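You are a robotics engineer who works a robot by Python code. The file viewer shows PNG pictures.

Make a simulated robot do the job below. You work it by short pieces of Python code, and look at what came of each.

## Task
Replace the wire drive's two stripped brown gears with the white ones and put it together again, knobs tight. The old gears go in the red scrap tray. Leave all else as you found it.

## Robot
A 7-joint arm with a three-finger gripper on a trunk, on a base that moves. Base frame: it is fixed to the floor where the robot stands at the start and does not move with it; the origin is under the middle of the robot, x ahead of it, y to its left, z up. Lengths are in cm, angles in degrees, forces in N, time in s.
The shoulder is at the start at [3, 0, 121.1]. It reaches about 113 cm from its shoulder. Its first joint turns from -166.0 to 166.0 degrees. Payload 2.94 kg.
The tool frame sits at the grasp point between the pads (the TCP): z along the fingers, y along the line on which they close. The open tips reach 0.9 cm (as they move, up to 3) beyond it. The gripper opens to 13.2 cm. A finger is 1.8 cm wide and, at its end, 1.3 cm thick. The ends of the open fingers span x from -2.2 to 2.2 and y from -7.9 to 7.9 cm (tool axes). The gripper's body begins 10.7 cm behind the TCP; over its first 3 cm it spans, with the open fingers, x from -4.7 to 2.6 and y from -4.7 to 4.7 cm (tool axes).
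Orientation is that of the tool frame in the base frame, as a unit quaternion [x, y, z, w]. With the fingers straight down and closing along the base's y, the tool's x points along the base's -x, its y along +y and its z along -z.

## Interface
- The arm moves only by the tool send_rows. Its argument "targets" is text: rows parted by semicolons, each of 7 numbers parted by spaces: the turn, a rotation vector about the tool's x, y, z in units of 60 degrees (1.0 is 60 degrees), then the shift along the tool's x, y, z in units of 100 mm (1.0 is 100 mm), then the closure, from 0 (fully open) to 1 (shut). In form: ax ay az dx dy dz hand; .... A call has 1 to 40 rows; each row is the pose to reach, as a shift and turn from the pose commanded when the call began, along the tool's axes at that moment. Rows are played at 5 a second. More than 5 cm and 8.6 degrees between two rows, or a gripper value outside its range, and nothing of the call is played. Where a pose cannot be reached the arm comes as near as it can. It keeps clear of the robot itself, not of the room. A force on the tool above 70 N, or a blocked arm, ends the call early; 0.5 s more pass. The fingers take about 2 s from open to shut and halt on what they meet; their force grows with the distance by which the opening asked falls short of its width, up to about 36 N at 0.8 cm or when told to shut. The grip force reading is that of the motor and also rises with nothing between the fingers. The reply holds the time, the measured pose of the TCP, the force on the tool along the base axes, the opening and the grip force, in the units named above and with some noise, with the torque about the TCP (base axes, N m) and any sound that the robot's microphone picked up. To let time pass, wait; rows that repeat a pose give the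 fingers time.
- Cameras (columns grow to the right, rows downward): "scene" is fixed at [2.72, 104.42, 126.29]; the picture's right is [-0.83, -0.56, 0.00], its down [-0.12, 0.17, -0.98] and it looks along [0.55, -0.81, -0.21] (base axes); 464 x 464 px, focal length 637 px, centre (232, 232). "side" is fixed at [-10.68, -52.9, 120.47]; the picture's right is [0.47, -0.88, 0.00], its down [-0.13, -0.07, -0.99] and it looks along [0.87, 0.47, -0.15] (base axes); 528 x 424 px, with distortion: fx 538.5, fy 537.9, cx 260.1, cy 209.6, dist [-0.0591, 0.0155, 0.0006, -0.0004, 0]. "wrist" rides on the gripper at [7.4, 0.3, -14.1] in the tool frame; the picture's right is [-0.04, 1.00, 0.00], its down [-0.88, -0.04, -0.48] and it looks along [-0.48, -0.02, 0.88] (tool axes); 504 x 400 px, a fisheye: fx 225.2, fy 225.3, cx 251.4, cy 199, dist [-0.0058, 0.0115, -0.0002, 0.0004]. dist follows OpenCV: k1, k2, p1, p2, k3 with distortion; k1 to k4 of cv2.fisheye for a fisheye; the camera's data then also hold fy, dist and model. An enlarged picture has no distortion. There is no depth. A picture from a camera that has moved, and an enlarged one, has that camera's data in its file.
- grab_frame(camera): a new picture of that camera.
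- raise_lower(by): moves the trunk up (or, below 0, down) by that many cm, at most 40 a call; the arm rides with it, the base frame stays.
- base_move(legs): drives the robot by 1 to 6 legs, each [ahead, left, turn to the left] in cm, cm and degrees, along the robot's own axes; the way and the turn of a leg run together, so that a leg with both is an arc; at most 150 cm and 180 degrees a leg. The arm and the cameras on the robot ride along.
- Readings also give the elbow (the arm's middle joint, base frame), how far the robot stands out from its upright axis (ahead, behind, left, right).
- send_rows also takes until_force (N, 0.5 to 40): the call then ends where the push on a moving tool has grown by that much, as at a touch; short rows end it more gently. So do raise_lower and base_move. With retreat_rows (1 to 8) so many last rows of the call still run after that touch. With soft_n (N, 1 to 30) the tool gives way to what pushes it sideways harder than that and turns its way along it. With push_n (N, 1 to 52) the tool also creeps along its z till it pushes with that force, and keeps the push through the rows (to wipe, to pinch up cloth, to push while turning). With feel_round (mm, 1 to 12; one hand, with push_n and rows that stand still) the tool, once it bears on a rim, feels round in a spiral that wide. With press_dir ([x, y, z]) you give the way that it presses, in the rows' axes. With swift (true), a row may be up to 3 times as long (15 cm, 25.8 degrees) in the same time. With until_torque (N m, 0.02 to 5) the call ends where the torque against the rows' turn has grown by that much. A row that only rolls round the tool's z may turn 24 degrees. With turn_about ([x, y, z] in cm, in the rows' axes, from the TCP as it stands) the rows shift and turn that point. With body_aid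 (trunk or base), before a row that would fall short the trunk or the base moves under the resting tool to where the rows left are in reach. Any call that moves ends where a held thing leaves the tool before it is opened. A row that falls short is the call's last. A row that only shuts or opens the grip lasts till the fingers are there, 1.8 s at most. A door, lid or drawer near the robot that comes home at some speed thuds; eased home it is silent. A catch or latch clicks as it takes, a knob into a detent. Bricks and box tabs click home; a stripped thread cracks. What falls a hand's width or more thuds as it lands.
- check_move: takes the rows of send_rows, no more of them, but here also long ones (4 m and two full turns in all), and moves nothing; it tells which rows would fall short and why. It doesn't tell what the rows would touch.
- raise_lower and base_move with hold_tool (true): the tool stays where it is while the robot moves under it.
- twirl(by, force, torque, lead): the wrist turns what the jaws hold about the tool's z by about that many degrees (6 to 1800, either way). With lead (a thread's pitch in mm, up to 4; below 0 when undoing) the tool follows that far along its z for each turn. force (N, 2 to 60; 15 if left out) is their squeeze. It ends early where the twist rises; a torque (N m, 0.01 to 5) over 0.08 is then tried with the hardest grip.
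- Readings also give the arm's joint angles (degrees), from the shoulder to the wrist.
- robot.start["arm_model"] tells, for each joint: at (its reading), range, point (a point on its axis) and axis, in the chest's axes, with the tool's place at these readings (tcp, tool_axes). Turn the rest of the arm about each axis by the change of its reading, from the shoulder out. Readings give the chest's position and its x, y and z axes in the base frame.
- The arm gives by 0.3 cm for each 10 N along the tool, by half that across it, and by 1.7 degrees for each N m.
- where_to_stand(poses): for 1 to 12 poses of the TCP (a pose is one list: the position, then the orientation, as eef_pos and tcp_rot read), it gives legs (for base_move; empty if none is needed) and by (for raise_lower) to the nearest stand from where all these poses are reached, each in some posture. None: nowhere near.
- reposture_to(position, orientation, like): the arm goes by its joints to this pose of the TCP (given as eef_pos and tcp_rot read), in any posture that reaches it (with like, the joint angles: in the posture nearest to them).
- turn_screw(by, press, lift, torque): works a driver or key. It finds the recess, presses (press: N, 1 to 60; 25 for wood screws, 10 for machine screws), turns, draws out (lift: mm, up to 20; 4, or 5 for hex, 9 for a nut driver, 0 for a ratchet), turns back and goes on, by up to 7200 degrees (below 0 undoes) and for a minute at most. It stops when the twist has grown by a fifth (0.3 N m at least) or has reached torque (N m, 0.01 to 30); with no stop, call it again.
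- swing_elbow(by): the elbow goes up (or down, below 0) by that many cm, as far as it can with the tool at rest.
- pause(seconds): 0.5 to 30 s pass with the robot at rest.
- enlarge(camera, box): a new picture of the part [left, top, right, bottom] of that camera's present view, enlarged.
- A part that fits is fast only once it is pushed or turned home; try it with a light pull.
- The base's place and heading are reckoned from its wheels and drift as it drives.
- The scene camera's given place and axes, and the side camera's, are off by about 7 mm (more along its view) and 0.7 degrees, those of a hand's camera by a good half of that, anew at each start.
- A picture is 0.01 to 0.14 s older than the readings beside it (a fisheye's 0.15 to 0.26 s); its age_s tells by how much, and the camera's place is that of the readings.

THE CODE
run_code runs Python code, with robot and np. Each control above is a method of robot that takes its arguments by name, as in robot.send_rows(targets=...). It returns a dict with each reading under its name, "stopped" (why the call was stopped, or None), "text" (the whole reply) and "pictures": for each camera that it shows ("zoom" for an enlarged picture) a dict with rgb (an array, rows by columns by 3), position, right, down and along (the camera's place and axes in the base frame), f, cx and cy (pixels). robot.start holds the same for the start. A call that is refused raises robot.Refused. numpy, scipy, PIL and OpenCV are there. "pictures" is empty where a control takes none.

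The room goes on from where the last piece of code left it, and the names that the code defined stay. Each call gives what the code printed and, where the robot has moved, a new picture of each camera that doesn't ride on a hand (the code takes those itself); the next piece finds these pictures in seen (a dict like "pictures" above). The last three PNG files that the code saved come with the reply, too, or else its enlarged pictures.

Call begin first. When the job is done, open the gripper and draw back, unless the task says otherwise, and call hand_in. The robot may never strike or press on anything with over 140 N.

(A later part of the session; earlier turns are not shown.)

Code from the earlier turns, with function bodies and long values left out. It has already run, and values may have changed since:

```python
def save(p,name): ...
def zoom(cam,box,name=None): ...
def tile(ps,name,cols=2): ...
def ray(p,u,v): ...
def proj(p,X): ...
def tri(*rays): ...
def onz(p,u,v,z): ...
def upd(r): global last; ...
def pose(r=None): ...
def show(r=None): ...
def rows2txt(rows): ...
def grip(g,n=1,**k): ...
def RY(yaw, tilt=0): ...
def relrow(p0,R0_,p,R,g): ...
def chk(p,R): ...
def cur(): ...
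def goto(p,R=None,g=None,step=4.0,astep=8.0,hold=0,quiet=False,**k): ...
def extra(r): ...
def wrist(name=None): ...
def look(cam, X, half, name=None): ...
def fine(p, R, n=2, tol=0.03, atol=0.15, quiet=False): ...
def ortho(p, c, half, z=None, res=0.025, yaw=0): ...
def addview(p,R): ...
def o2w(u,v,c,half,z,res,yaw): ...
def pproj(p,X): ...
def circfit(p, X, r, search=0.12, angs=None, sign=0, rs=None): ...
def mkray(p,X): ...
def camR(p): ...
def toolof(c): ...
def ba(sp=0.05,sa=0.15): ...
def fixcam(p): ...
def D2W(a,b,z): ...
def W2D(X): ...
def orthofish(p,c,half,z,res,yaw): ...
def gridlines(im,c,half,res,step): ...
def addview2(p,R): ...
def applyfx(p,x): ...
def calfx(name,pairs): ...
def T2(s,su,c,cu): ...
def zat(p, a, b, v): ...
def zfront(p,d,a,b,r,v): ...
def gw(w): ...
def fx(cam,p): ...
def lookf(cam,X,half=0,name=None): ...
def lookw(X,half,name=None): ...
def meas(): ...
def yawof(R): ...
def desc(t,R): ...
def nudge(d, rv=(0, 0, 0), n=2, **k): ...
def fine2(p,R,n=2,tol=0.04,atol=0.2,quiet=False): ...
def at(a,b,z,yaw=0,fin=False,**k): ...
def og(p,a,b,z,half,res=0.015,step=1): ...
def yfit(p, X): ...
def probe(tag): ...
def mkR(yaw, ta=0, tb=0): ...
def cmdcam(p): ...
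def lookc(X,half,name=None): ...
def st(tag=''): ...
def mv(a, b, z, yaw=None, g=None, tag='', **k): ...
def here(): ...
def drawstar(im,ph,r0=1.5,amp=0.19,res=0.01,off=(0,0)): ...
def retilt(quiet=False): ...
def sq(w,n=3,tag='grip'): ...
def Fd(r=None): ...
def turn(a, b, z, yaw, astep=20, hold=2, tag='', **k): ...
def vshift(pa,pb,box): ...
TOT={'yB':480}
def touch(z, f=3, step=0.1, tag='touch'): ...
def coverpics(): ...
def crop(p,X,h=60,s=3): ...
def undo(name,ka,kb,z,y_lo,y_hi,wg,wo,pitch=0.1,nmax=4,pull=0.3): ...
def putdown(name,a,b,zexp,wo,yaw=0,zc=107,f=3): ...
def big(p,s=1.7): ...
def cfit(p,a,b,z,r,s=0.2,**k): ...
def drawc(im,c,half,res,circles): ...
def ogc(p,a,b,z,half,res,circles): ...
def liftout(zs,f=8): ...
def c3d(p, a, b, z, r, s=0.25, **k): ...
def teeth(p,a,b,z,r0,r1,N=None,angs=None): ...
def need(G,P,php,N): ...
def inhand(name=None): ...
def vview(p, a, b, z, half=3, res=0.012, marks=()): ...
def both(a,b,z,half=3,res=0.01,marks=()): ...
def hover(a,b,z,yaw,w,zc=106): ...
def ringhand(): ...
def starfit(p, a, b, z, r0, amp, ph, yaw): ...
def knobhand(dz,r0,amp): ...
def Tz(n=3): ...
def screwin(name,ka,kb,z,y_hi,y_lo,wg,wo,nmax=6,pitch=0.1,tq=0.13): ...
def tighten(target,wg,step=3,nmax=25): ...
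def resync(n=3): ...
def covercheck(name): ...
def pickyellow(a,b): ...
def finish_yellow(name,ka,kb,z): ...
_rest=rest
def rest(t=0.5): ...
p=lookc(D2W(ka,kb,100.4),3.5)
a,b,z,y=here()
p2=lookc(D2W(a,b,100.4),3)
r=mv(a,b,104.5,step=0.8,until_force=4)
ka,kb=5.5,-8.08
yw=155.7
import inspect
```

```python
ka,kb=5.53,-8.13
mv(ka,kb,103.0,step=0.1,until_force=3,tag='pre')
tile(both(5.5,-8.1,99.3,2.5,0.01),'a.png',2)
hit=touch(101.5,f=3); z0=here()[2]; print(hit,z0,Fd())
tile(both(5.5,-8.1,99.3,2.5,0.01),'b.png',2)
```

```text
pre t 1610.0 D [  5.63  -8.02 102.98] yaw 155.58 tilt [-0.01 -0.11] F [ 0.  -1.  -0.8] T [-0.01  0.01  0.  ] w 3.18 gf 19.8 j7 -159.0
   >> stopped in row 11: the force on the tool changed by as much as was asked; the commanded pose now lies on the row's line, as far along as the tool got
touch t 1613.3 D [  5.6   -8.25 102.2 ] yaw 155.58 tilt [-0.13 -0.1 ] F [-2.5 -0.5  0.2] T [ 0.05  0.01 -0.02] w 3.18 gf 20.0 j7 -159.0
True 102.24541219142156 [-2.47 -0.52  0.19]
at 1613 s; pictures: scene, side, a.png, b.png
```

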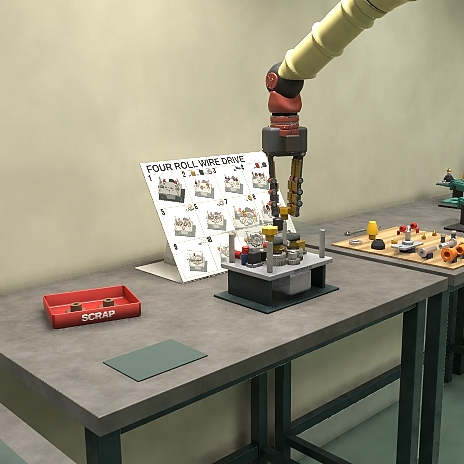

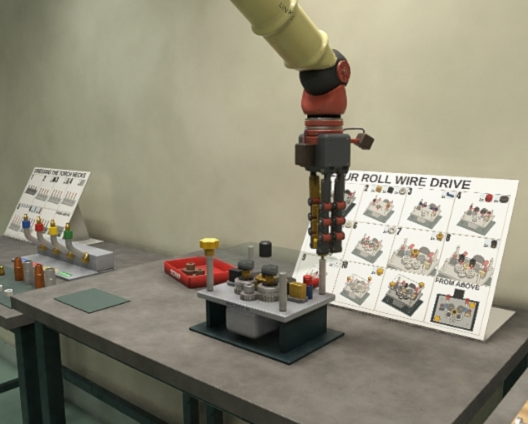

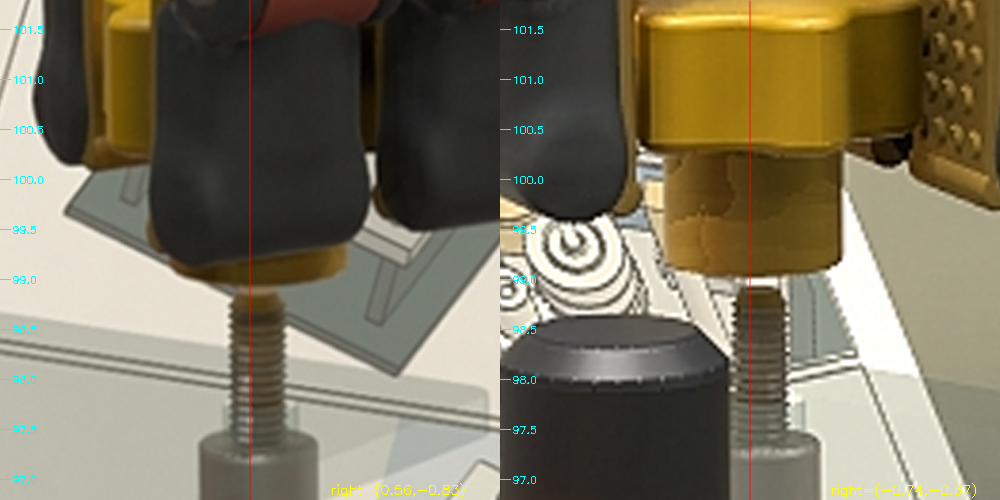

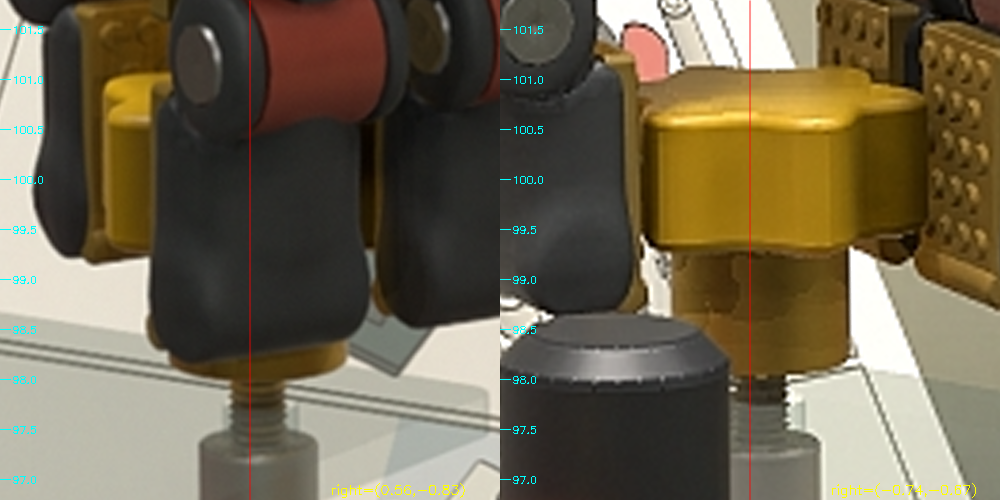

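```python
ka,kb=5.49,-8.14
mv(ka,kb,z0,hold=3,tag='shift')
hit=touch(101.5,f=3,step=0.05); z0=here()[2]; print(hit,z0,Fd())
```

```text
shift t 1614.2 D [  5.59  -8.27 102.2 ] yaw 155.58 tilt [ 0.11 -0.01] F [-1.3  0.4 -0.2] T [0.06 0.03 0.  ] w 3.18 gf 19.8 j7 -159.1
   >> stopped in row 5: the force on the tool changed by as much as was asked; the commanded pose now lies on the row's line, as far along as the tool got
touch t 1616.3 D [  5.59  -8.27 102.2 ] yaw 155.58 tilt [ 0.11 -0.01] F [ 0.   1.8 -0.2] T [ 0.07  0.01 -0.01] w 3.18 gf 19.7 j7 -159.1
True 102.24732257166427 [ 0.03  1.78 -0.21]
at 1616 s; pictures: scene, side
```

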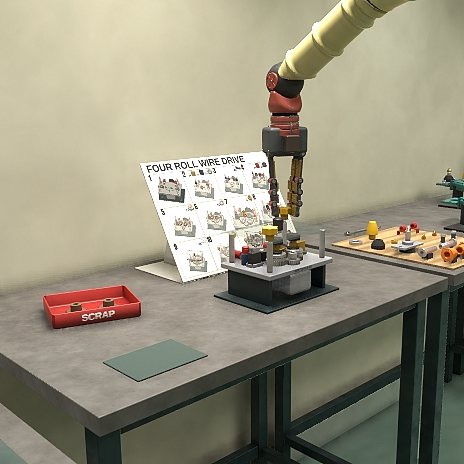

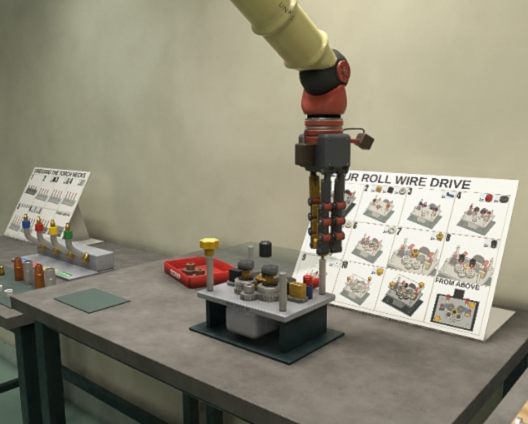

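```python
ka,kb=5.49,-8.13
mv(ka,kb,102.1,hold=4,tag='p1'); rest(0.8); st('p1')
mv(ka,kb,102.0,hold=4,tag='p2'); rest(0.8); st('p2')
```

```text
p1 t 1617.4 D [  5.59  -8.27 102.2 ] yaw 155.58 tilt [ 0.11 -0.01] F [-0.7  1.5  3. ] T [0.05 0.06 0.  ] w 3.18 gf 19.8 j7 -159.1
p1 t 1618.2 D [  5.59  -8.27 102.2 ] yaw 155.58 tilt [ 0.11 -0.01] F [-1.   1.2  3.2] T [0.07 0.08 0.  ] w 3.18 gf 19.7 j7 -159.1
p2 t 1619.3 D [  5.59  -8.27 102.19] yaw 155.58 tilt [-0.01 -0.11] F [-1.5  1.2  5. ] T [0.08 0.05 0.  ] w 3.18 gf 19.4 j7 -159.0
p2 t 1620.1 D [  5.59  -8.27 102.19] yaw 155.58 tilt [-0.01 -0.11] F [-1.8  0.7  5.4] T [0.04 0.04 0.03] w 3.18 gf 19.8 j7 -159.0
at 1620 s; pictures: scene, side
```

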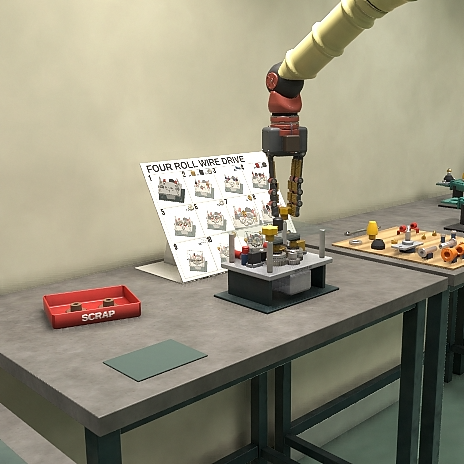

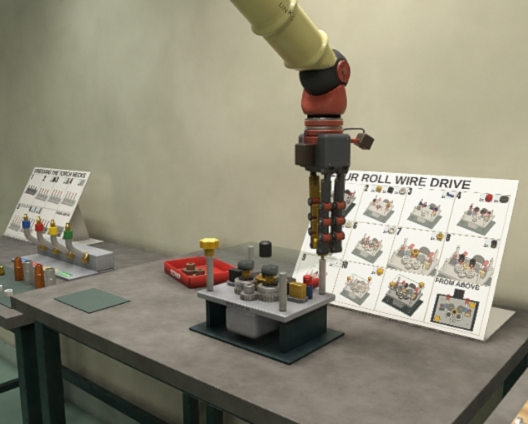

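```python
z=102.05; TOT['yB_in']=0
y=155.7
for i in range(5):
    y-=60; z-=0.0167
    r=turn(ka,kb,z,y,astep=10,until_torque=0.15,tag='s%d'%i)
    if r['stopped']: break
    rest(0.5); F=Fd(); 
    d=np.clip(0.018*F[:2],-0.08,0.08); ka+=d[0]; kb+=d[1]; print('  F',F.round(1),'->',round(ka,3),round(kb,3))
TOT['yB_in']=155.7-here()[3]; print(TOT['yB_in'])
mv(ka,kb,z+0.5,hold=4,tag='pull'); rest(0.6); st('pull')
mv(ka,kb,z+0.13,hold=3,tag='neutral')
```

```text
s0 t 1621.8 D [  5.63  -8.29 102.18] yaw 95.96 tilt [0. 0.] F [-1.4  0.9  3.4] T [0.   0.   0.03] w 3.18 gf 20.0 j7 -99.6
  F [-1.3  0.8  3.3] -> 5.467 -8.115
s1 t 1624.2 D [  5.6   -8.21 102.19] yaw 35.97 tilt [0. 0.] F [-0.1 -0.9  3. ] T [0.01 0.06 0.05] w 3.18 gf 19.6 j7 -39.5
  F [-1.  -1.7  3.3] -> 5.45 -8.145
s2 t 1626.4 D [  5.56  -8.23 102.17] yaw -24.05 tilt [0. 0.] F [-1.4 -1.5  4.9] T [-0.    0.02  0.  ] w 3.18 gf 19.6 j7 20.5
  F [-2.3 -1.8  5. ] -> 5.408 -8.177
s3 t 1628.6 D [  5.62  -8.26 102.13] yaw -83.96 tilt [ 0.25 -0.04] F [-0.3 -0.2  4.9] T [0.03 0.03 0.04] w 3.18 gf 19.4 j7 80.4
  F [-0.2 -0.2  4.8] -> 5.405 -8.181
s4 t 1631.0 D [  5.62  -8.21 102.11] yaw -144.03 tilt [0. 0.] F [-1.4  1.1  5.3] T [-0.02  0.04  0.03] w 3.18 gf 20.0 j7 140.5
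  F [-1.9  1.   5. ] -> 5.371 -8.162
300.0
pull t 1632.6 D [  5.62  -8.21 102.11] yaw -144.03 tilt [ 0.15 -0.06] F [ 2.3 -0.2 -3.9] T [-0.05 -0.08  0.06] w 3.18 gf 19.8 j7 140.6
pull t 1633.2 D [  5.62  -8.21 102.11] yaw -144.03 tilt [ 0.15 -0.06] F [ 3.2  0.4 -4.9] T [-0.03 -0.11  0.02] w 3.18 gf 19.7 j7 140.6
neutral t 1634.1 D [  5.62  -8.21 102.11] yaw -144.03 tilt [ 0.15 -0.06] F [ 2.5 -0.4 -0.3] T [-0.03 -0.03  0.07] w 3.18 gf 20.2 j7 140.6
at 1634 s; pictures: scene, side
```

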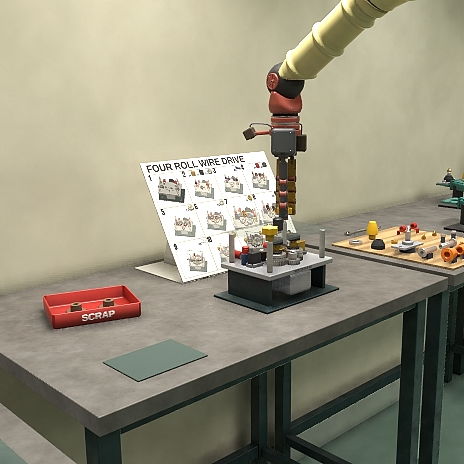

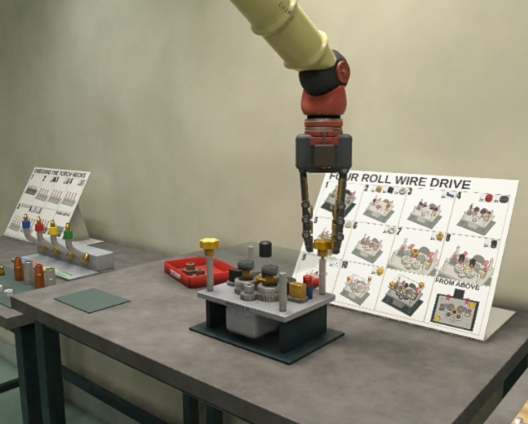

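```python
ka,kb=5.44,-8.15
z=here()[2]; mv(ka,kb,z,hold=3,tag='c')
res,z=screwin('yB_in',ka,kb,z,155.7,-144.3,2.6,4.2,nmax=3); print(res,z,TOT['yB_in'])
tile(both(5.5,-8.1,99.0,2.5,0.01),'a.png',2)
```

```text
c t 1635.0 D [  5.62  -8.21 102.11] yaw -144.03 tilt [ 0.05 -0.1 ] F [-0.   0.4  3. ] T [-0.01  0.02  0.02] w 3.18 gf 20.2 j7 140.6
open t 1636.8 D [  5.71  -8.28 101.87] yaw -144.03 tilt [-0.1  -0.05] F [-0.1 -0.  -0.6] T [0.01 0.02 0.01] w 4.24 gf 0.1 j7 140.6
back t 1641.0 D [  5.74  -8.24 101.9 ] yaw 155.84 tilt [-0.13 -0.1 ] F [-0.4 -0.1  0.3] T [ 0.01 -0.01 -0.01] w 4.24 gf 0.1 j7 -159.2
grip t 1643.0 D [  5.57  -8.13 102.03] yaw 155.73 tilt [-0.01 -0.11] F [0.1 1.4 0. ] T [ 0.04 -0.01 -0.03] w 3.15 gf 20.1 j7 -159.1
stroke t 1651.1 D [  5.52  -8.22 101.95] yaw -144.37 tilt [ 0.15 -0.06] F [-2.4 -1.  -0.2] T [-0.02 -0.02 -0.03] w 3.15 gf 19.6 j7 140.9
open t 1652.6 D [  5.74  -8.14 101.92] yaw -144.37 tilt [ 0.05 -0.1 ] F [ 0.2 -0.1  0.1] T [-0.03  0.03  0.02] w 4.26 gf 0.1 j7 140.9
back t 1656.8 D [  5.57  -8.24 101.94] yaw 155.84 tilt [-0.25 -0.2 ] F [0.4 0.3 0. ] T [ 0.01  0.   -0.03] w 4.26 gf 0.1 j7 -159.1
grip t 1658.4 D [  5.66  -8.19 101.94] yaw 155.73 tilt [-0.25 -0.2 ] F [0.5 1.2 0.1] T [-0.   -0.03 -0.04] w 3.16 gf 20.5 j7 -159.0
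stroke t 1666.6 D [  5.59  -8.22 101.86] yaw -144.48 tilt [ 0.05 -0.1 ] F [-2.1 -0.5  0.1] T [-0.03 -0.03  0.06] w 3.16 gf 20.0 j7 141.1
open t 1668.0 D [  5.58  -8.26 101.76] yaw -144.03 tilt [-0.1  -0.05] F [ 0.2  0.1 -0.2] T [-0.01 -0.01  0.02] w 4.25 gf 0.1 j7 140.5
back t 1672.3 D [  5.47  -8.12 101.89] yaw 156.09 tilt [-0.01 -0.11] F [-0.5 -0.3  0.2] T [0.02 0.01 0.  ] w 4.25 gf 0.1 j7 -159.5
grip t 1674.4 D [  5.62  -8.15 101.85] yaw 155.95 tilt [-0.1   0.13] F [ 0.   2.1 -0.1] T [ 0.01 -0.04 -0.01] w 3.18 gf 21.0 j7 -159.4
stroke t 1682.5 D [  5.49  -8.25 101.71] yaw -144.37 tilt [ 0.05 -0.1 ] F [-2.9 -1.   0.2] T [-0.06 -0.05  0.  ] w 3.18 gf 20.5 j7 141.0
False 101.8465 1200.0
at 1683 s; pictures: scene, side, a.png
```

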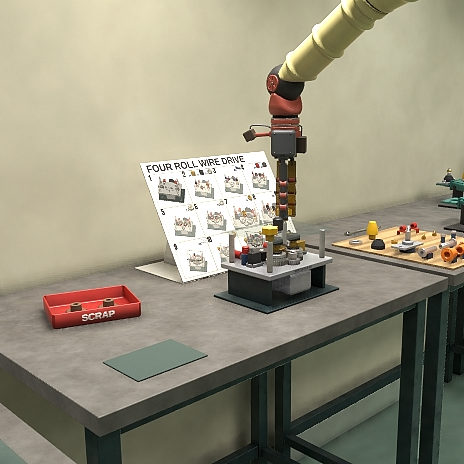

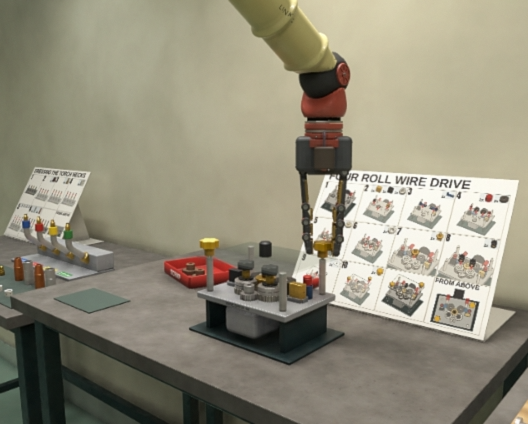

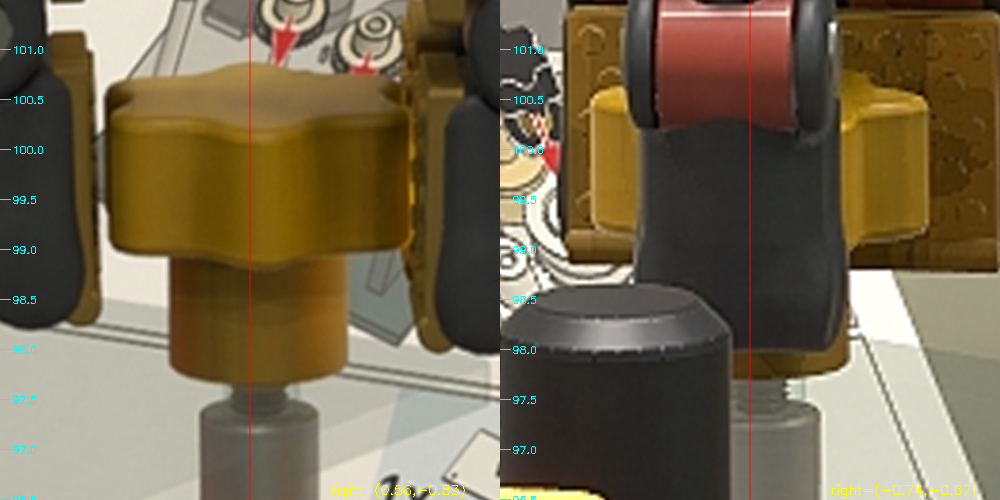

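```python
ka,kb=5.42,-8.15
res,z=screwin('yB_in',ka,kb,z,155.7,-144.3,2.6,4.2,nmax=1); print(res,z,TOT['yB_in'],Tz(3),here())
tile(both(5.5,-8.1,99.0,2.5,0.01),'a.png',2)
```

```text
open t 1684.0 D [  5.67  -8.19 101.81] yaw -144.03 tilt [-0.1  -0.05] F [0.2 0.  0.2] T [-0.03  0.03  0.01] w 4.24 gf 0.0 j7 140.5
back t 1688.2 D [  5.54  -8.02 101.62] yaw 156.09 tilt [-0.01 -0.11] F [ 0.   0.1 -0. ] T [-0.01  0.01  0.04] w 4.24 gf 0.0 j7 -159.4
grip t 1690.1 D [  5.57  -8.01 101.62] yaw 155.95 tilt [-0.24 -0.09] F [-0.2  1.7  0.6] T [-0.   -0.03 -0.02] w 3.18 gf 20.6 j7 -159.4
stroke t 1698.1 D [  5.55  -8.44 101.62] yaw -77.15 tilt [ 0.29 -0.18] F [-0.4 -3.7  0.1] T [-0.03 -0.07 -0.05] w 3.18 gf 20.3 j7 73.9
   >> stopped in row 30: the torque grew by the amount asked; the commanded pose is now the measured one
rise after 1432.8511654970216 at yaw -77.15116549702171 Tz -0.063
True 101.78181912069527 1432.8511654970216 -0.017 (np.float64(5.42), np.float64(-8.15), np.float64(101.78181912069527), np.float64(-77.15116549702171))
at 1701 s; pictures: scene, side, a.png
```

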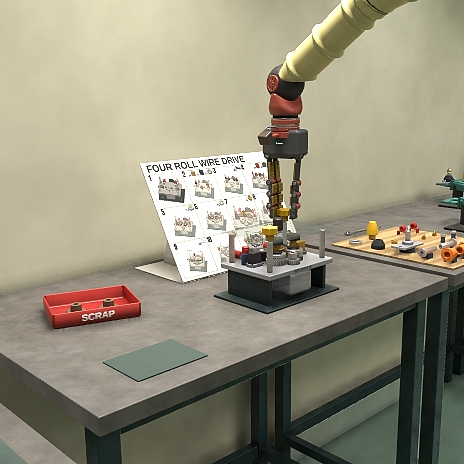

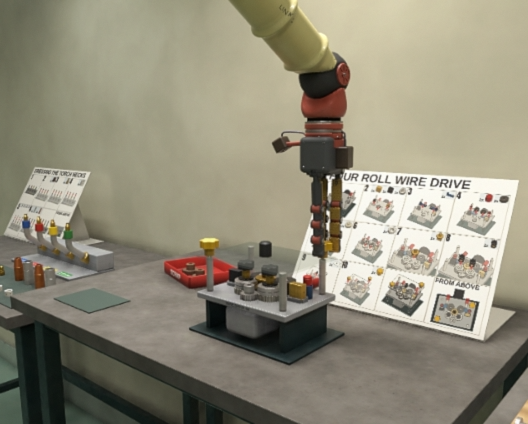

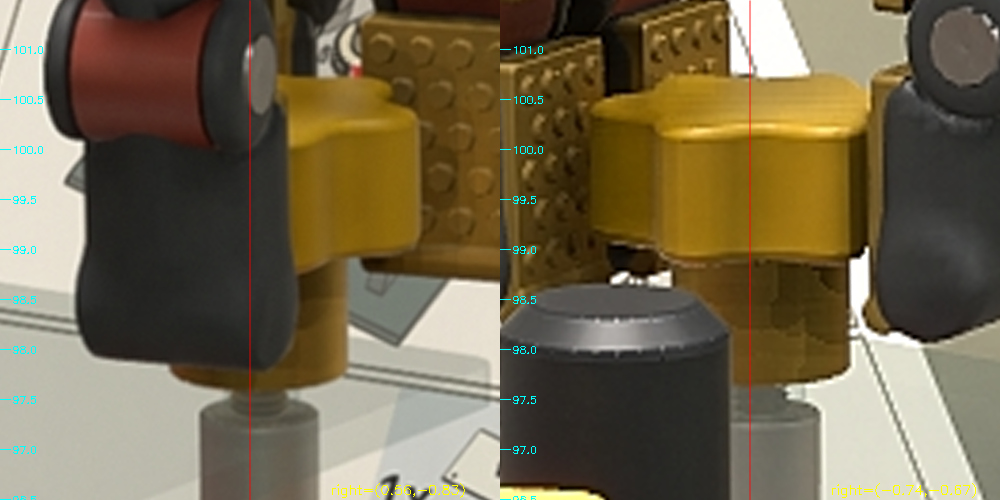

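```python
sq(4.2,1,'open')
turn(5.43,-8.17,101.75,-77.15+180,astep=16,tag='back',until_torque=0.2)
y_start=here()[3]
ok=tighten(0.28,2.3,step=5,nmax=26); print(ok, y_start-here()[3])
```

```text
open t 1702.7 D [  5.55  -8.42 101.63] yaw -76.83 tilt [ 0.13 -0.22] F [ 0.1 -0.2  0. ] T [ 0.   -0.02  0.03] w 4.15 gf 0.0 j7 73.4
back t 1705.6 D [  5.53  -8.42 101.61] yaw 103.17 tilt [ 0.19 -0.12] F [-0.5  0.2 -0. ] T [0.02 0.01 0.02] w 4.15 gf 0.0 j7 -106.7
grip t 1707.7 D [  5.67  -8.36 101.62] yaw 103.33 tilt [ 0.26 -0.03] F [3.  0.  0.2] T [ 0.   -0.06 -0.01] w 3.19 gf 35.1 j7 -106.9
cmd 97.9 meas 98.4 Tz 0.040 w 3.17 F [ 3.4  0.5 -0. ]
cmd 92.9 meas 93.4 Tz 0.060 w 3.17 F [ 2.5 -0.1  0.4]
cmd 87.9 meas 88.4 Tz 0.080 w 3.17 F [ 3.  -0.3  0.3]
cmd 82.9 meas 83.5 Tz 0.040 w 3.17 F [ 3.  -0.2  0.2]
cmd 77.9 meas 78.5 Tz 0.043 w 3.17 F [ 0.5 -3.1  0.7]
cmd 72.9 meas 73.1 Tz 0.073 w 3.17 F [-1.5 -2.8 -0.2]
cmd 67.9 meas 68.3 Tz 0.077 w 3.17 F [-0.5 -2.6  1.8]
cmd 62.9 meas 63.6 Tz 0.157 w 3.17 F [ 0.2 -3.  -0.3]
cmd 57.9 meas 58.3 Tz 0.087 w 3.17 F [-0.3 -2.7  0. ]
cmd 52.9 meas 53.3 Tz 0.107 w 3.17 F [-3.  -0.8 -0.1]
cmd 47.9 meas 48.3 Tz 0.113 w 3.17 F [-3.8 -0.9 -0. ]
cmd 42.9 meas 43.4 Tz 0.163 w 3.17 F [-2.6 -1.1  0.1]
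cmd 37.9 meas 38.3 Tz 0.133 w 3.17 F [-2.9 -0.9 -0.5]
cmd 32.9 meas 33.2 Tz 0.133 w 3.17 F [-3.5 -0.7  0.1]
cmd 27.9 meas 28.5 Tz 0.123 w 3.17 F [-3.  -1.1  0.7]
cmd 22.9 meas 23.6 Tz 0.110 w 3.17 F [-3.3 -0.8 -0. ]
cmd 17.9 meas 18.5 Tz 0.110 w 3.17 F [-4.8  0.1  0.1]
cmd 12.9 meas 13.3 Tz 0.127 w 3.17 F [-3.2 -0.9 -0.4]
cmd 7.9 meas 8.4 Tz 0.117 w 3.17 F [-3.1 -0.9  0.5]
cmd 2.9 meas 3.3 Tz 0.113 w 3.17 F [-3.  -1.   0.2]
cmd -2.1 meas -1.5 Tz 0.153 w 3.17 F [-2.8 -1.5  0. ]
cmd -7.1 meas -6.4 Tz 0.160 w 3.17 F [-2.4 -1.   0.2]
cmd -12.1 meas -11.5 Tz 0.133 w 3.17 F [-3.2 -0.9 -0.2]
cmd -17.1 meas -16.4 Tz 0.130 w 3.17 F [-1.5  2.8 -1.3]
cmd -22.1 meas -21.5 Tz 0.157 w 3.17 F [-1.4  3.2 -1.5]
cmd -27.1 meas -26.5 Tz 0.167 w 3.17 F [ 0.5  4.8 -2.2]
False 130.0
at 1766 s; pictures: scene, side
```

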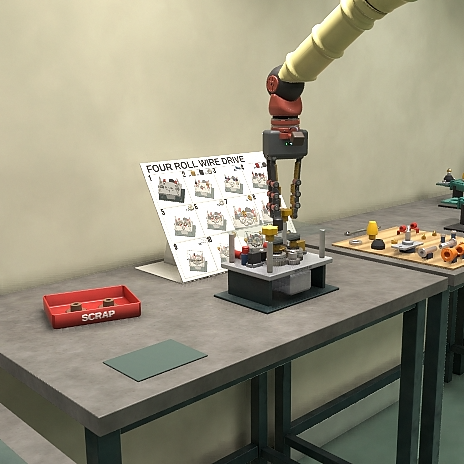

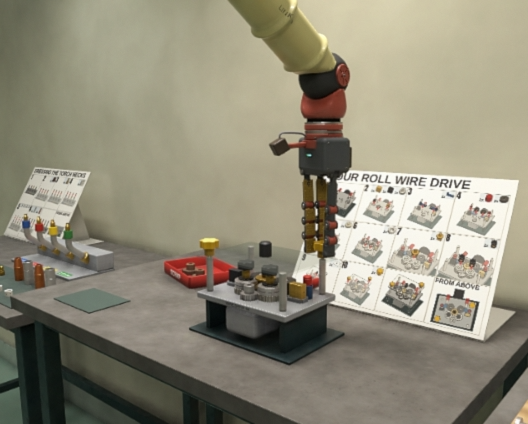

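```python
TOT['yB_in']=1432.85+130
y_start=here()[3]
ok=tighten(0.28,2.3,step=5,nmax=23); TOT['yB_in']+=y_start-here()[3]; print(ok, TOT['yB_in'])
```

```text
grip t 1766.8 D [  5.55  -8.28 101.52] yaw -26.48 tilt [-0.01 -0.11] F [ 0.7  5.  -2.2] T [-0.01 -0.01  0.13] w 3.17 gf 34.5 j7 23.0
cmd -32.1 meas -31.3 Tz 0.167 w 3.17 F [ 0.9  4.6 -2.2]
cmd -37.1 meas -36.6 Tz 0.187 w 3.17 F [ 0.7  4.5 -2.3]
cmd -42.1 meas -41.3 Tz 0.190 w 3.17 F [ 0.4  4.4 -2.1]
cmd -47.1 meas -46.5 Tz 0.173 w 3.17 F [ 0.4  4.6 -2.3]
cmd -52.1 meas -51.7 Tz 0.200 w 3.17 F [ 0.3  4.3 -2.4]
cmd -57.1 meas -56.5 Tz 0.230 w 3.17 F [ 0.2  4.6 -2.4]
cmd -62.1 meas -61.4 Tz 0.213 w 3.17 F [ 0.3  4.9 -2.1]
cmd -67.1 meas -66.5 Tz 0.263 w 3.17 F [ 0.8  4.6 -2.1]
cmd -72.1 meas -71.6 Tz 0.223 w 3.17 F [ 0.6  4.9 -1.9]
cmd -77.1 meas -76.5 Tz 0.233 w 3.17 F [ 2.5  6.  -2.5]
cmd -82.1 meas -81.4 Tz 0.247 w 3.17 F [ 2.4  5.8 -2.2]
cmd -87.1 meas -86.4 Tz 0.253 w 3.17 F [ 1.7  6.1 -0.2]
cmd -92.1 meas -91.4 Tz 0.283 w 3.17 F [1.5 6.3 0. ]
True 1627.85
at 1796 s; pictures: scene, side
```

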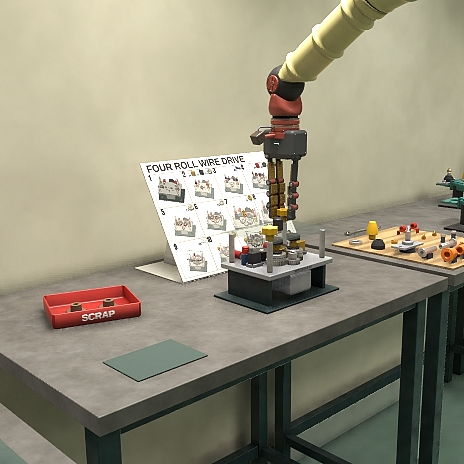

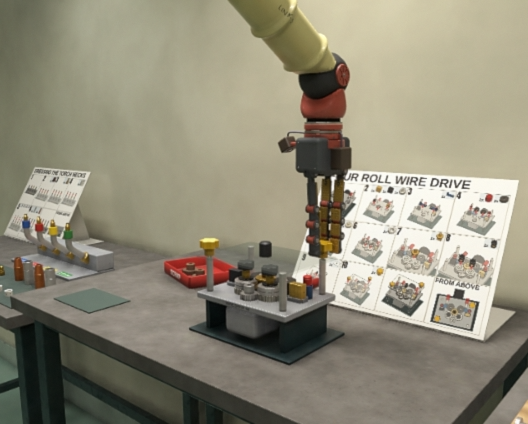

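```python
y_start=here()[3]
ok=tighten(0.30,2.3,step=4,nmax=5); TOT['yB_in']+=y_start-here()[3]; print(ok, TOT['yB_in'])
sq(4.4,1,'open')
a,b,z,y=here()
mv(a,b,104.5,step=0.8,until_force=4,tag='up')
mv(a,b,109,tag='up2')
turn(a,b,109,0,astep=20,tag='yaw0')
```

```text
grip t 1796.5 D [  5.64  -8.04 101.58] yaw -91.45 tilt [0.4  0.12] F [1.6 6.  0. ] T [ 0.03 -0.03  0.16] w 3.17 gf 35.2 j7 87.9
cmd -96.1 meas -94.4 Tz 0.737 w 3.17 F [2.  5.6 0.6]
True 1631.85
open t 1802.0 D [  5.64  -8.18 101.61] yaw -95.78 tilt [ 0.5 -0.3] F [ 0.2  0.1 -0.3] T [ 0.02 -0.02  0.01] w 4.36 gf 0.1 j7 92.5
up t 1803.6 D [  5.59  -8.37 104.39] yaw -95.78 tilt [ 0.5 -0.3] F [ 0.1 -1.2 -0.1] T [-0.01  0.03  0.03] w 4.36 gf 0.0 j7 92.3
up2 t 1804.5 D [  5.48  -8.34 108.92] yaw -95.78 tilt [ 0.42 -0.22] F [-0.1  0.4  0. ] T [ 0.   -0.01  0.  ] w 4.36 gf 0.1 j7 92.3
yaw0 t 1806.0 D [  5.61  -8.35 108.84] yaw 0.61 tilt [ 0.35 -0.08] F [-0.2  0.5 -0.1] T [0.03 0.01 0.03] w 4.36 gf 0.1 j7 -4.1
at 1806 s; pictures: scene, side
```

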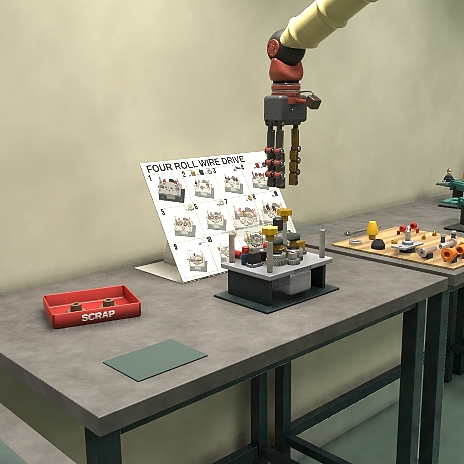

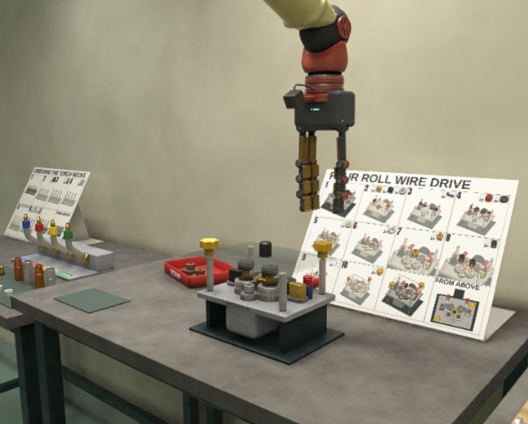

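```python
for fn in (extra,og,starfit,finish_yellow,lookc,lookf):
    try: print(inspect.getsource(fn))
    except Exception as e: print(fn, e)
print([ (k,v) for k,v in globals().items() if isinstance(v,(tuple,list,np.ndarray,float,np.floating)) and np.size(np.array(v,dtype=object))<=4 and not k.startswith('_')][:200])
```

```text
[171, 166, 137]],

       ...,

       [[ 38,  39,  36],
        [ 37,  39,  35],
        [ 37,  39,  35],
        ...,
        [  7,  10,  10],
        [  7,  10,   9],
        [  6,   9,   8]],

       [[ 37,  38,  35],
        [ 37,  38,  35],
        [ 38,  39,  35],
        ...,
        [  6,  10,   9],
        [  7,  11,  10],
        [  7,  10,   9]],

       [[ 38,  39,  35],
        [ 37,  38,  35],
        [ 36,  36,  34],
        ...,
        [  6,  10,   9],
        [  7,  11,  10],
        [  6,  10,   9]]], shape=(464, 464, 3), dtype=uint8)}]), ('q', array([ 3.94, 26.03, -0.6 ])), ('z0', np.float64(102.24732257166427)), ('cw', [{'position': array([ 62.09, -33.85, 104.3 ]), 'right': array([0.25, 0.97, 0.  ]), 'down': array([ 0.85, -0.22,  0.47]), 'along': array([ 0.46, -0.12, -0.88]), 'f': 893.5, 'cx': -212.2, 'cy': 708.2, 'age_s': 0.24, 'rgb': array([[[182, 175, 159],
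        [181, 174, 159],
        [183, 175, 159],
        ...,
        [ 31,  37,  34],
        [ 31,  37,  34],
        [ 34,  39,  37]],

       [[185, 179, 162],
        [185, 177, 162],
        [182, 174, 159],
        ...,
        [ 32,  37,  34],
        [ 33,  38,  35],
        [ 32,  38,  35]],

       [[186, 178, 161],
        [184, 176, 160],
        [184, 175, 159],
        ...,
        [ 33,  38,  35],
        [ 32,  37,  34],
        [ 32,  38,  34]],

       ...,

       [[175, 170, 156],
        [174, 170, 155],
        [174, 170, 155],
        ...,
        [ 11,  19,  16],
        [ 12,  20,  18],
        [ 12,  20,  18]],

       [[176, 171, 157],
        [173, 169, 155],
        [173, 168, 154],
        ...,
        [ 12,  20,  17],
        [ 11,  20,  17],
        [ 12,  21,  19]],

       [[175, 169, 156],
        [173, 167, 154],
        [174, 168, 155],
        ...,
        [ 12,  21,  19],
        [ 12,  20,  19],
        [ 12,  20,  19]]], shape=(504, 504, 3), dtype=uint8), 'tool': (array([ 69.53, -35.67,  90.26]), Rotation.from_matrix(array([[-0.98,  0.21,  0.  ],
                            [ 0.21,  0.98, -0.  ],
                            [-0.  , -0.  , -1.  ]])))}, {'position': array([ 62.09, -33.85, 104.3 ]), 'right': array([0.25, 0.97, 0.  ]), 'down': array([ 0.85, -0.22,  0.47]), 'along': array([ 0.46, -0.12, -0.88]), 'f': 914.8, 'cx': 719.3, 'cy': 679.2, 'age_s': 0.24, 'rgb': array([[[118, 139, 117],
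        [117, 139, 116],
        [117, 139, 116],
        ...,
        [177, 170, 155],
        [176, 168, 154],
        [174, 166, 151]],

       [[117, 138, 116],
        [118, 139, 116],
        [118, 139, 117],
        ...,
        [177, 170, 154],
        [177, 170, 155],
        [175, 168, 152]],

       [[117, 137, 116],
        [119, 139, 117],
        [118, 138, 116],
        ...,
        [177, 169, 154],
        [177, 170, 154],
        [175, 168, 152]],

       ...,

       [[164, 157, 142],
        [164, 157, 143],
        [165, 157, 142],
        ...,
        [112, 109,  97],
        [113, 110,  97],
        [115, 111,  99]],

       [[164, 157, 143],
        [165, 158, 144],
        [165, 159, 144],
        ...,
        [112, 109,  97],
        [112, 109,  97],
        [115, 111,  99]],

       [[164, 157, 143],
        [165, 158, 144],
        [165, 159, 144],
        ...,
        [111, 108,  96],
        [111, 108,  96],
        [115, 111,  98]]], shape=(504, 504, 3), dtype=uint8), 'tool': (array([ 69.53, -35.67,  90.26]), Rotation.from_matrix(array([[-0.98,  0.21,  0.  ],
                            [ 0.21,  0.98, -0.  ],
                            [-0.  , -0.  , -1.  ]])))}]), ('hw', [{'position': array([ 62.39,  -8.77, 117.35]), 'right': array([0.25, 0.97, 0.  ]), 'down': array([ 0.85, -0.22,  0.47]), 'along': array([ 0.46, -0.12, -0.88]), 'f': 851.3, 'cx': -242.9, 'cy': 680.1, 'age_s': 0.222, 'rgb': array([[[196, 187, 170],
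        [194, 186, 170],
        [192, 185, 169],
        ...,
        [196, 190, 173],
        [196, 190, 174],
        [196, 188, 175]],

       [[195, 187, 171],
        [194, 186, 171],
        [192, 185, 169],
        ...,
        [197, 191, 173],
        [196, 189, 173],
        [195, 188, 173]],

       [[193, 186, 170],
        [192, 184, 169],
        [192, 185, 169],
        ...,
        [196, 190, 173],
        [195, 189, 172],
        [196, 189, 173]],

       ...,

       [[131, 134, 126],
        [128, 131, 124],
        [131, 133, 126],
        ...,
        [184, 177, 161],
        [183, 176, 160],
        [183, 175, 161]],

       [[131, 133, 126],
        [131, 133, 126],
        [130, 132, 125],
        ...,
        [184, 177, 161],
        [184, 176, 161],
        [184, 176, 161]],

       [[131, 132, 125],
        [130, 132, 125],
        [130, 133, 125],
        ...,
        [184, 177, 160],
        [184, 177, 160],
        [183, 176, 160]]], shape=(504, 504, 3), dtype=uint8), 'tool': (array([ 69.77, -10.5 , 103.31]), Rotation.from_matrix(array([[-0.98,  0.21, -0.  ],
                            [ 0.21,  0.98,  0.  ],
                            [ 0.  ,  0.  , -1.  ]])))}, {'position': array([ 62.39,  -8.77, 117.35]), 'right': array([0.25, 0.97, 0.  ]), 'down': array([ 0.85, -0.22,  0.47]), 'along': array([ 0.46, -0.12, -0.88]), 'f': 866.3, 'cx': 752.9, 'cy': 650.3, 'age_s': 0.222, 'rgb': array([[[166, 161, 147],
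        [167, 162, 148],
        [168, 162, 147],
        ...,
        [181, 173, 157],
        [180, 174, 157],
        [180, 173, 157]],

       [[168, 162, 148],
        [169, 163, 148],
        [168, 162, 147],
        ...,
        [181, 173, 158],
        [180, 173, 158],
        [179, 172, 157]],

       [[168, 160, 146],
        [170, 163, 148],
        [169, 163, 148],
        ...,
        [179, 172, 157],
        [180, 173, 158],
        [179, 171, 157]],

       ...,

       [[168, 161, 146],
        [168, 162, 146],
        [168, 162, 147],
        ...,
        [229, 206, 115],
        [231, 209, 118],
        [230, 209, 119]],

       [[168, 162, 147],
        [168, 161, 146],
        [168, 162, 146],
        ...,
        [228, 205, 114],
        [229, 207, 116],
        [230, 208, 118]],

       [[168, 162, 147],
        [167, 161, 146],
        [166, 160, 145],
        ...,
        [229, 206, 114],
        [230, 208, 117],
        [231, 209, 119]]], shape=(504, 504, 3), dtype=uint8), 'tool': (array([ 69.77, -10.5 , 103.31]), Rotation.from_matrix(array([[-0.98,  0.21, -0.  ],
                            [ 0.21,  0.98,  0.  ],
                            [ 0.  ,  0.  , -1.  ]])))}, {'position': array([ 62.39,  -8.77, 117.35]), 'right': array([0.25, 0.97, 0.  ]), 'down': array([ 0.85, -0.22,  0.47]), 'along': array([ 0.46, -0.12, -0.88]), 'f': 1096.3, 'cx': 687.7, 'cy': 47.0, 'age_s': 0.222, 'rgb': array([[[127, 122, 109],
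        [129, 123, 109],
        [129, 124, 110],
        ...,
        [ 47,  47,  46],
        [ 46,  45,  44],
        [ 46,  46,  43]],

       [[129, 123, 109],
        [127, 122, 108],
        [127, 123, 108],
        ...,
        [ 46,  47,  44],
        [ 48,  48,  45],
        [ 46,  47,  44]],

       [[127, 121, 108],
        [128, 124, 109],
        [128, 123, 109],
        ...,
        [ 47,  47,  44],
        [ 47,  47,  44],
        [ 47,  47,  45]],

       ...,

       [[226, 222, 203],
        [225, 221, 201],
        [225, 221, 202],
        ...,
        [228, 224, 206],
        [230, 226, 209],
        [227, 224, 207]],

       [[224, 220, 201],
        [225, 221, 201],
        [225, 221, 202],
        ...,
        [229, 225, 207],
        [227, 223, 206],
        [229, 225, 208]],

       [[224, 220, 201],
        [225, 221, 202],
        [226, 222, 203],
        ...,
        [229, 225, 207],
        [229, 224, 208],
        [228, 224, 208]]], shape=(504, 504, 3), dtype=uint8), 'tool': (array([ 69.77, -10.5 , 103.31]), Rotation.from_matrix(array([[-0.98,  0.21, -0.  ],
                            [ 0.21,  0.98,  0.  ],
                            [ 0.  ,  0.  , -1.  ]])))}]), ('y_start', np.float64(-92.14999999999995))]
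at 1806 s; pictures: none, as the robot has not moved
```

```python
out=[]
for k,v in list(globals().items()):
    if k.startswith('_'): continue
    try:
        if isinstance(v,(tuple,list,np.ndarray)) and len(v)<=4 and all(isinstance(x,(int,float,np.floating)) for x in v): out.append('%s=%s'%(k,np.round(np.array(v,float),2)))
    except Exception: pass
print('; '.join(out)[:2500])
```

```text
uv=[252.34 103.46]; G=[0.67]; o=[ 69.87 -10.72 124.08]; d=[-0.03  0.02]; P=[]; Q=[]; DC=[ 69.4 -10.8  95. ]; F=[-1.86  1.05  4.96]; X=[-11.11  26.71  85.05]; dd=[278.96 235.78 343.13 314.74]; Xc=[65.98 -9.52 94.26]; MT=[  7.39   0.29 -14.1 ]; box=[210.  61. 294. 145.]; A=[72.25 -8.3  93.37]; B=[ 71.03 -13.61  93.37]; O=[ 69.74 -10.47   0.  ]; dS=[-0.77 -0.64]; dC=[-0.68  0.74]; t1=[32.    3.95 11.6 ]; Pn=[-4.28  0.08 93.55]; SL=[-2.05  2.81 94.5 ]; SR=[-2.05 -2.67 94.5 ]; tp=[24.    4.38 14.8 ]; q=[ 3.94 26.03 -0.6 ]
at 1806 s; pictures: none, as the robot has not moved
```

```python
mv(-5.5,8.1,108.5,0,tag='overA')
mv(-5.5,8.1,106.5,0,tag='overA',hold=3); retilt(); rest(0.6); st('A')
pA=lookc(D2W(-5.5,8.1,100.4),3)
tile([og(pA,-5.5,8.1,100.4,2.5,0.01)]+both(-5.5,8.1,99.3,2.5,0.01),'a.png',3)
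for r0,amp in ((1.62,0.13),(1.58,0.15),(1.55,0.15)):
    for ph in (0,20,40):
        print(r0,amp,ph,starfit(pA,-5.5,8.1,100.35,r0,amp,ph,0))
```

```text
overA t 1807.5 D [ -5.51   8.1  108.23] yaw 0.26 tilt [ 0.52 -0.52] F [ 0.2 -0.5 -0.5] T [ 0.04  0.04 -0.02] w 4.36 gf 0.2 j7 10.9
overA t 1809.2 D [ -5.52   8.   106.15] yaw 0.38 tilt [ 0.27 -0.32] F [ 0.1  0.1 -0.5] T [0.05 0.04 0.02] w 4.36 gf 0.1 j7 10.7
meas D [ -5.52   7.96 106.18] yaw 0.32 tilt [ 0.25 -0.35]
A t 1809.8 D [ -5.53   8.01 106.14] yaw 0.38 tilt [ 0.27 -0.32] F [-0.3  0.2  0.1] T [ 0.01  0.02 -0.01] w 4.36 gf 0.0 j7 10.7
1.62 0.13 0 (array([-5.42,  8.4 , 12.7 ]), 0.515625)
1.62 0.13 20 (array([-5.42,  8.41, 13.28]), 0.5)
1.62 0.13 40 (array([-5.67,  7.89, 36.37]), 0.546875)
1.58 0.15 0 (array([-5.38,  8.36, 11.62]), 0.546875)
1.58 0.15 20 (array([-5.38,  8.36, 11.72]), 0.53125)
1.58 0.15 40 (array([-5.6 ,  8.37, 28.54]), 0.5625)
1.55 0.15 0 (array([-5.46,  8.22,  0.96]), 0.578125)
1.55 0.15 20 (array([-5.35,  8.35, 11.54]), 0.625)
1.55 0.15 40 (array([-5.59,  8.2 , 30.27]), 0.46875)
at 1810 s; pictures: scene, side, a.png
```

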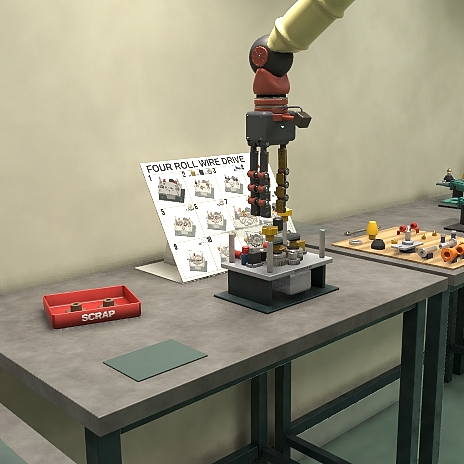

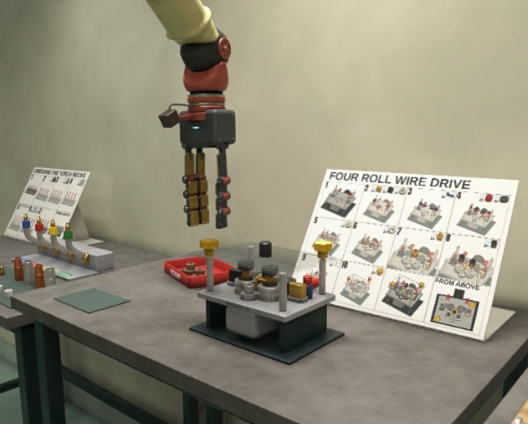

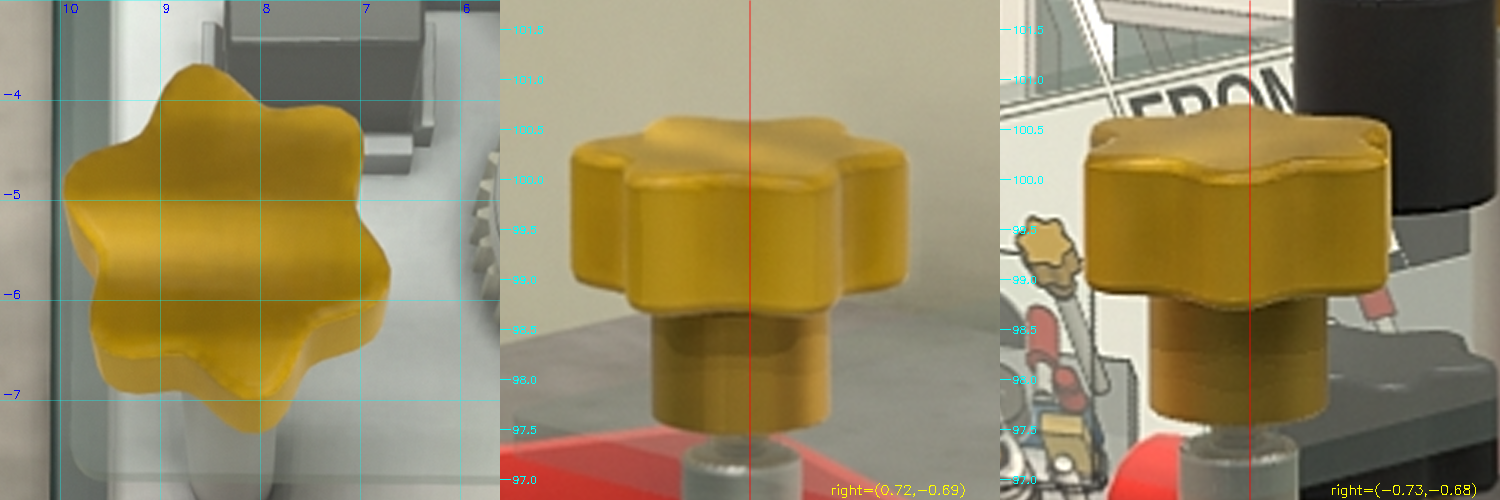

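```python
ka,kb=-5.42,8.3
turn(ka,kb,106.0,12,astep=12,tag='yaw')
r=mv(ka,kb,101.85,step=0.5,until_force=4,tag='down')
if not r['stopped']:
    sq(2.9,2,'light'); rest(0.6); F=Fd(); print(F)
    tile(both(-5.5,8.25,99.3,2.5,0.01),'a.png',2)
```

```text
yaw t 1810.6 D [ -5.43   8.23 105.81] yaw 12.43 tilt [ 0.19 -0.31] F [-0.2 -0.  -0.3] T [-0.01  0.02  0.  ] w 4.36 gf 0.1 j7 -1.1
down t 1812.9 D [ -5.35   8.07 101.6 ] yaw 12.20 tilt [0. 0.] F [ 0.1 -0.7  0.1] T [-0.   -0.03  0.02] w 4.36 gf 0.0 j7 -1.6
light t 1814.5 D [ -5.41   8.21 101.51] yaw 12.20 tilt [0. 0.] F [ 0.1  0.2 -0.1] T [-0.02 -0.01  0.06] w 3.14 gf 6.9 j7 -1.3
[ 0.35  0.07 -0.12]
at 1815 s; pictures: scene, side, a.png
```

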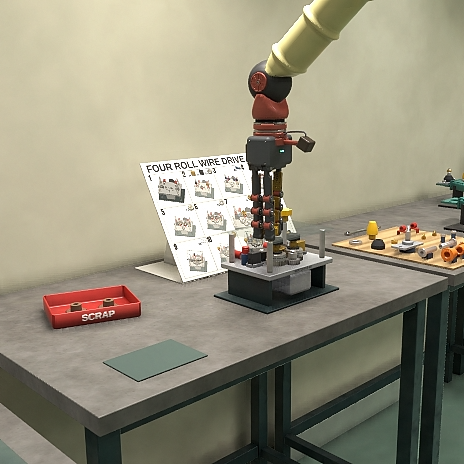

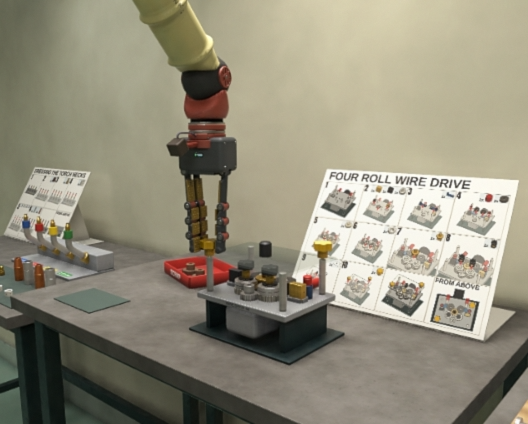

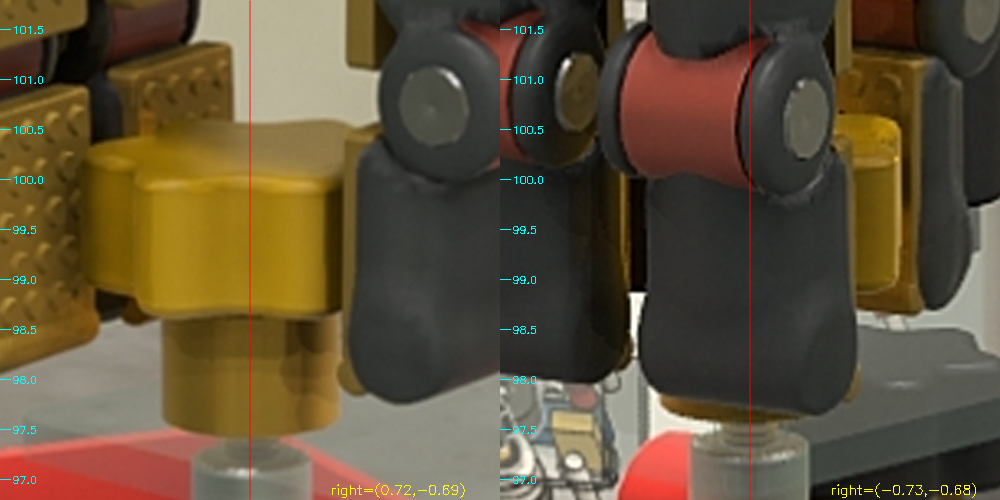

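```python
y_start=here()[3]
ok=tighten(0.48,2.3,step=2,nmax=20); print(ok, y_start-here()[3])
```

```text
grip t 1816.7 D [ -5.41   8.21 101.51] yaw 12.31 tilt [ 0.05 -0.22] F [1.9 0.8 0.3] T [-0.08  0.09  0.04] w 3.14 gf 32.3 j7 -1.4
cmd 10.0 meas 10.8 Tz 0.263 w 3.14 F [ 1.9  1.1 -0.1]
cmd 8.0 meas 9.0 Tz 0.347 w 3.14 F [1.8 1.2 2.2]
cmd 6.0 meas 7.3 Tz 0.530 w 3.14 F [1.6 1.  2.2]
True 6.0
at 1823 s; pictures: scene, side
```

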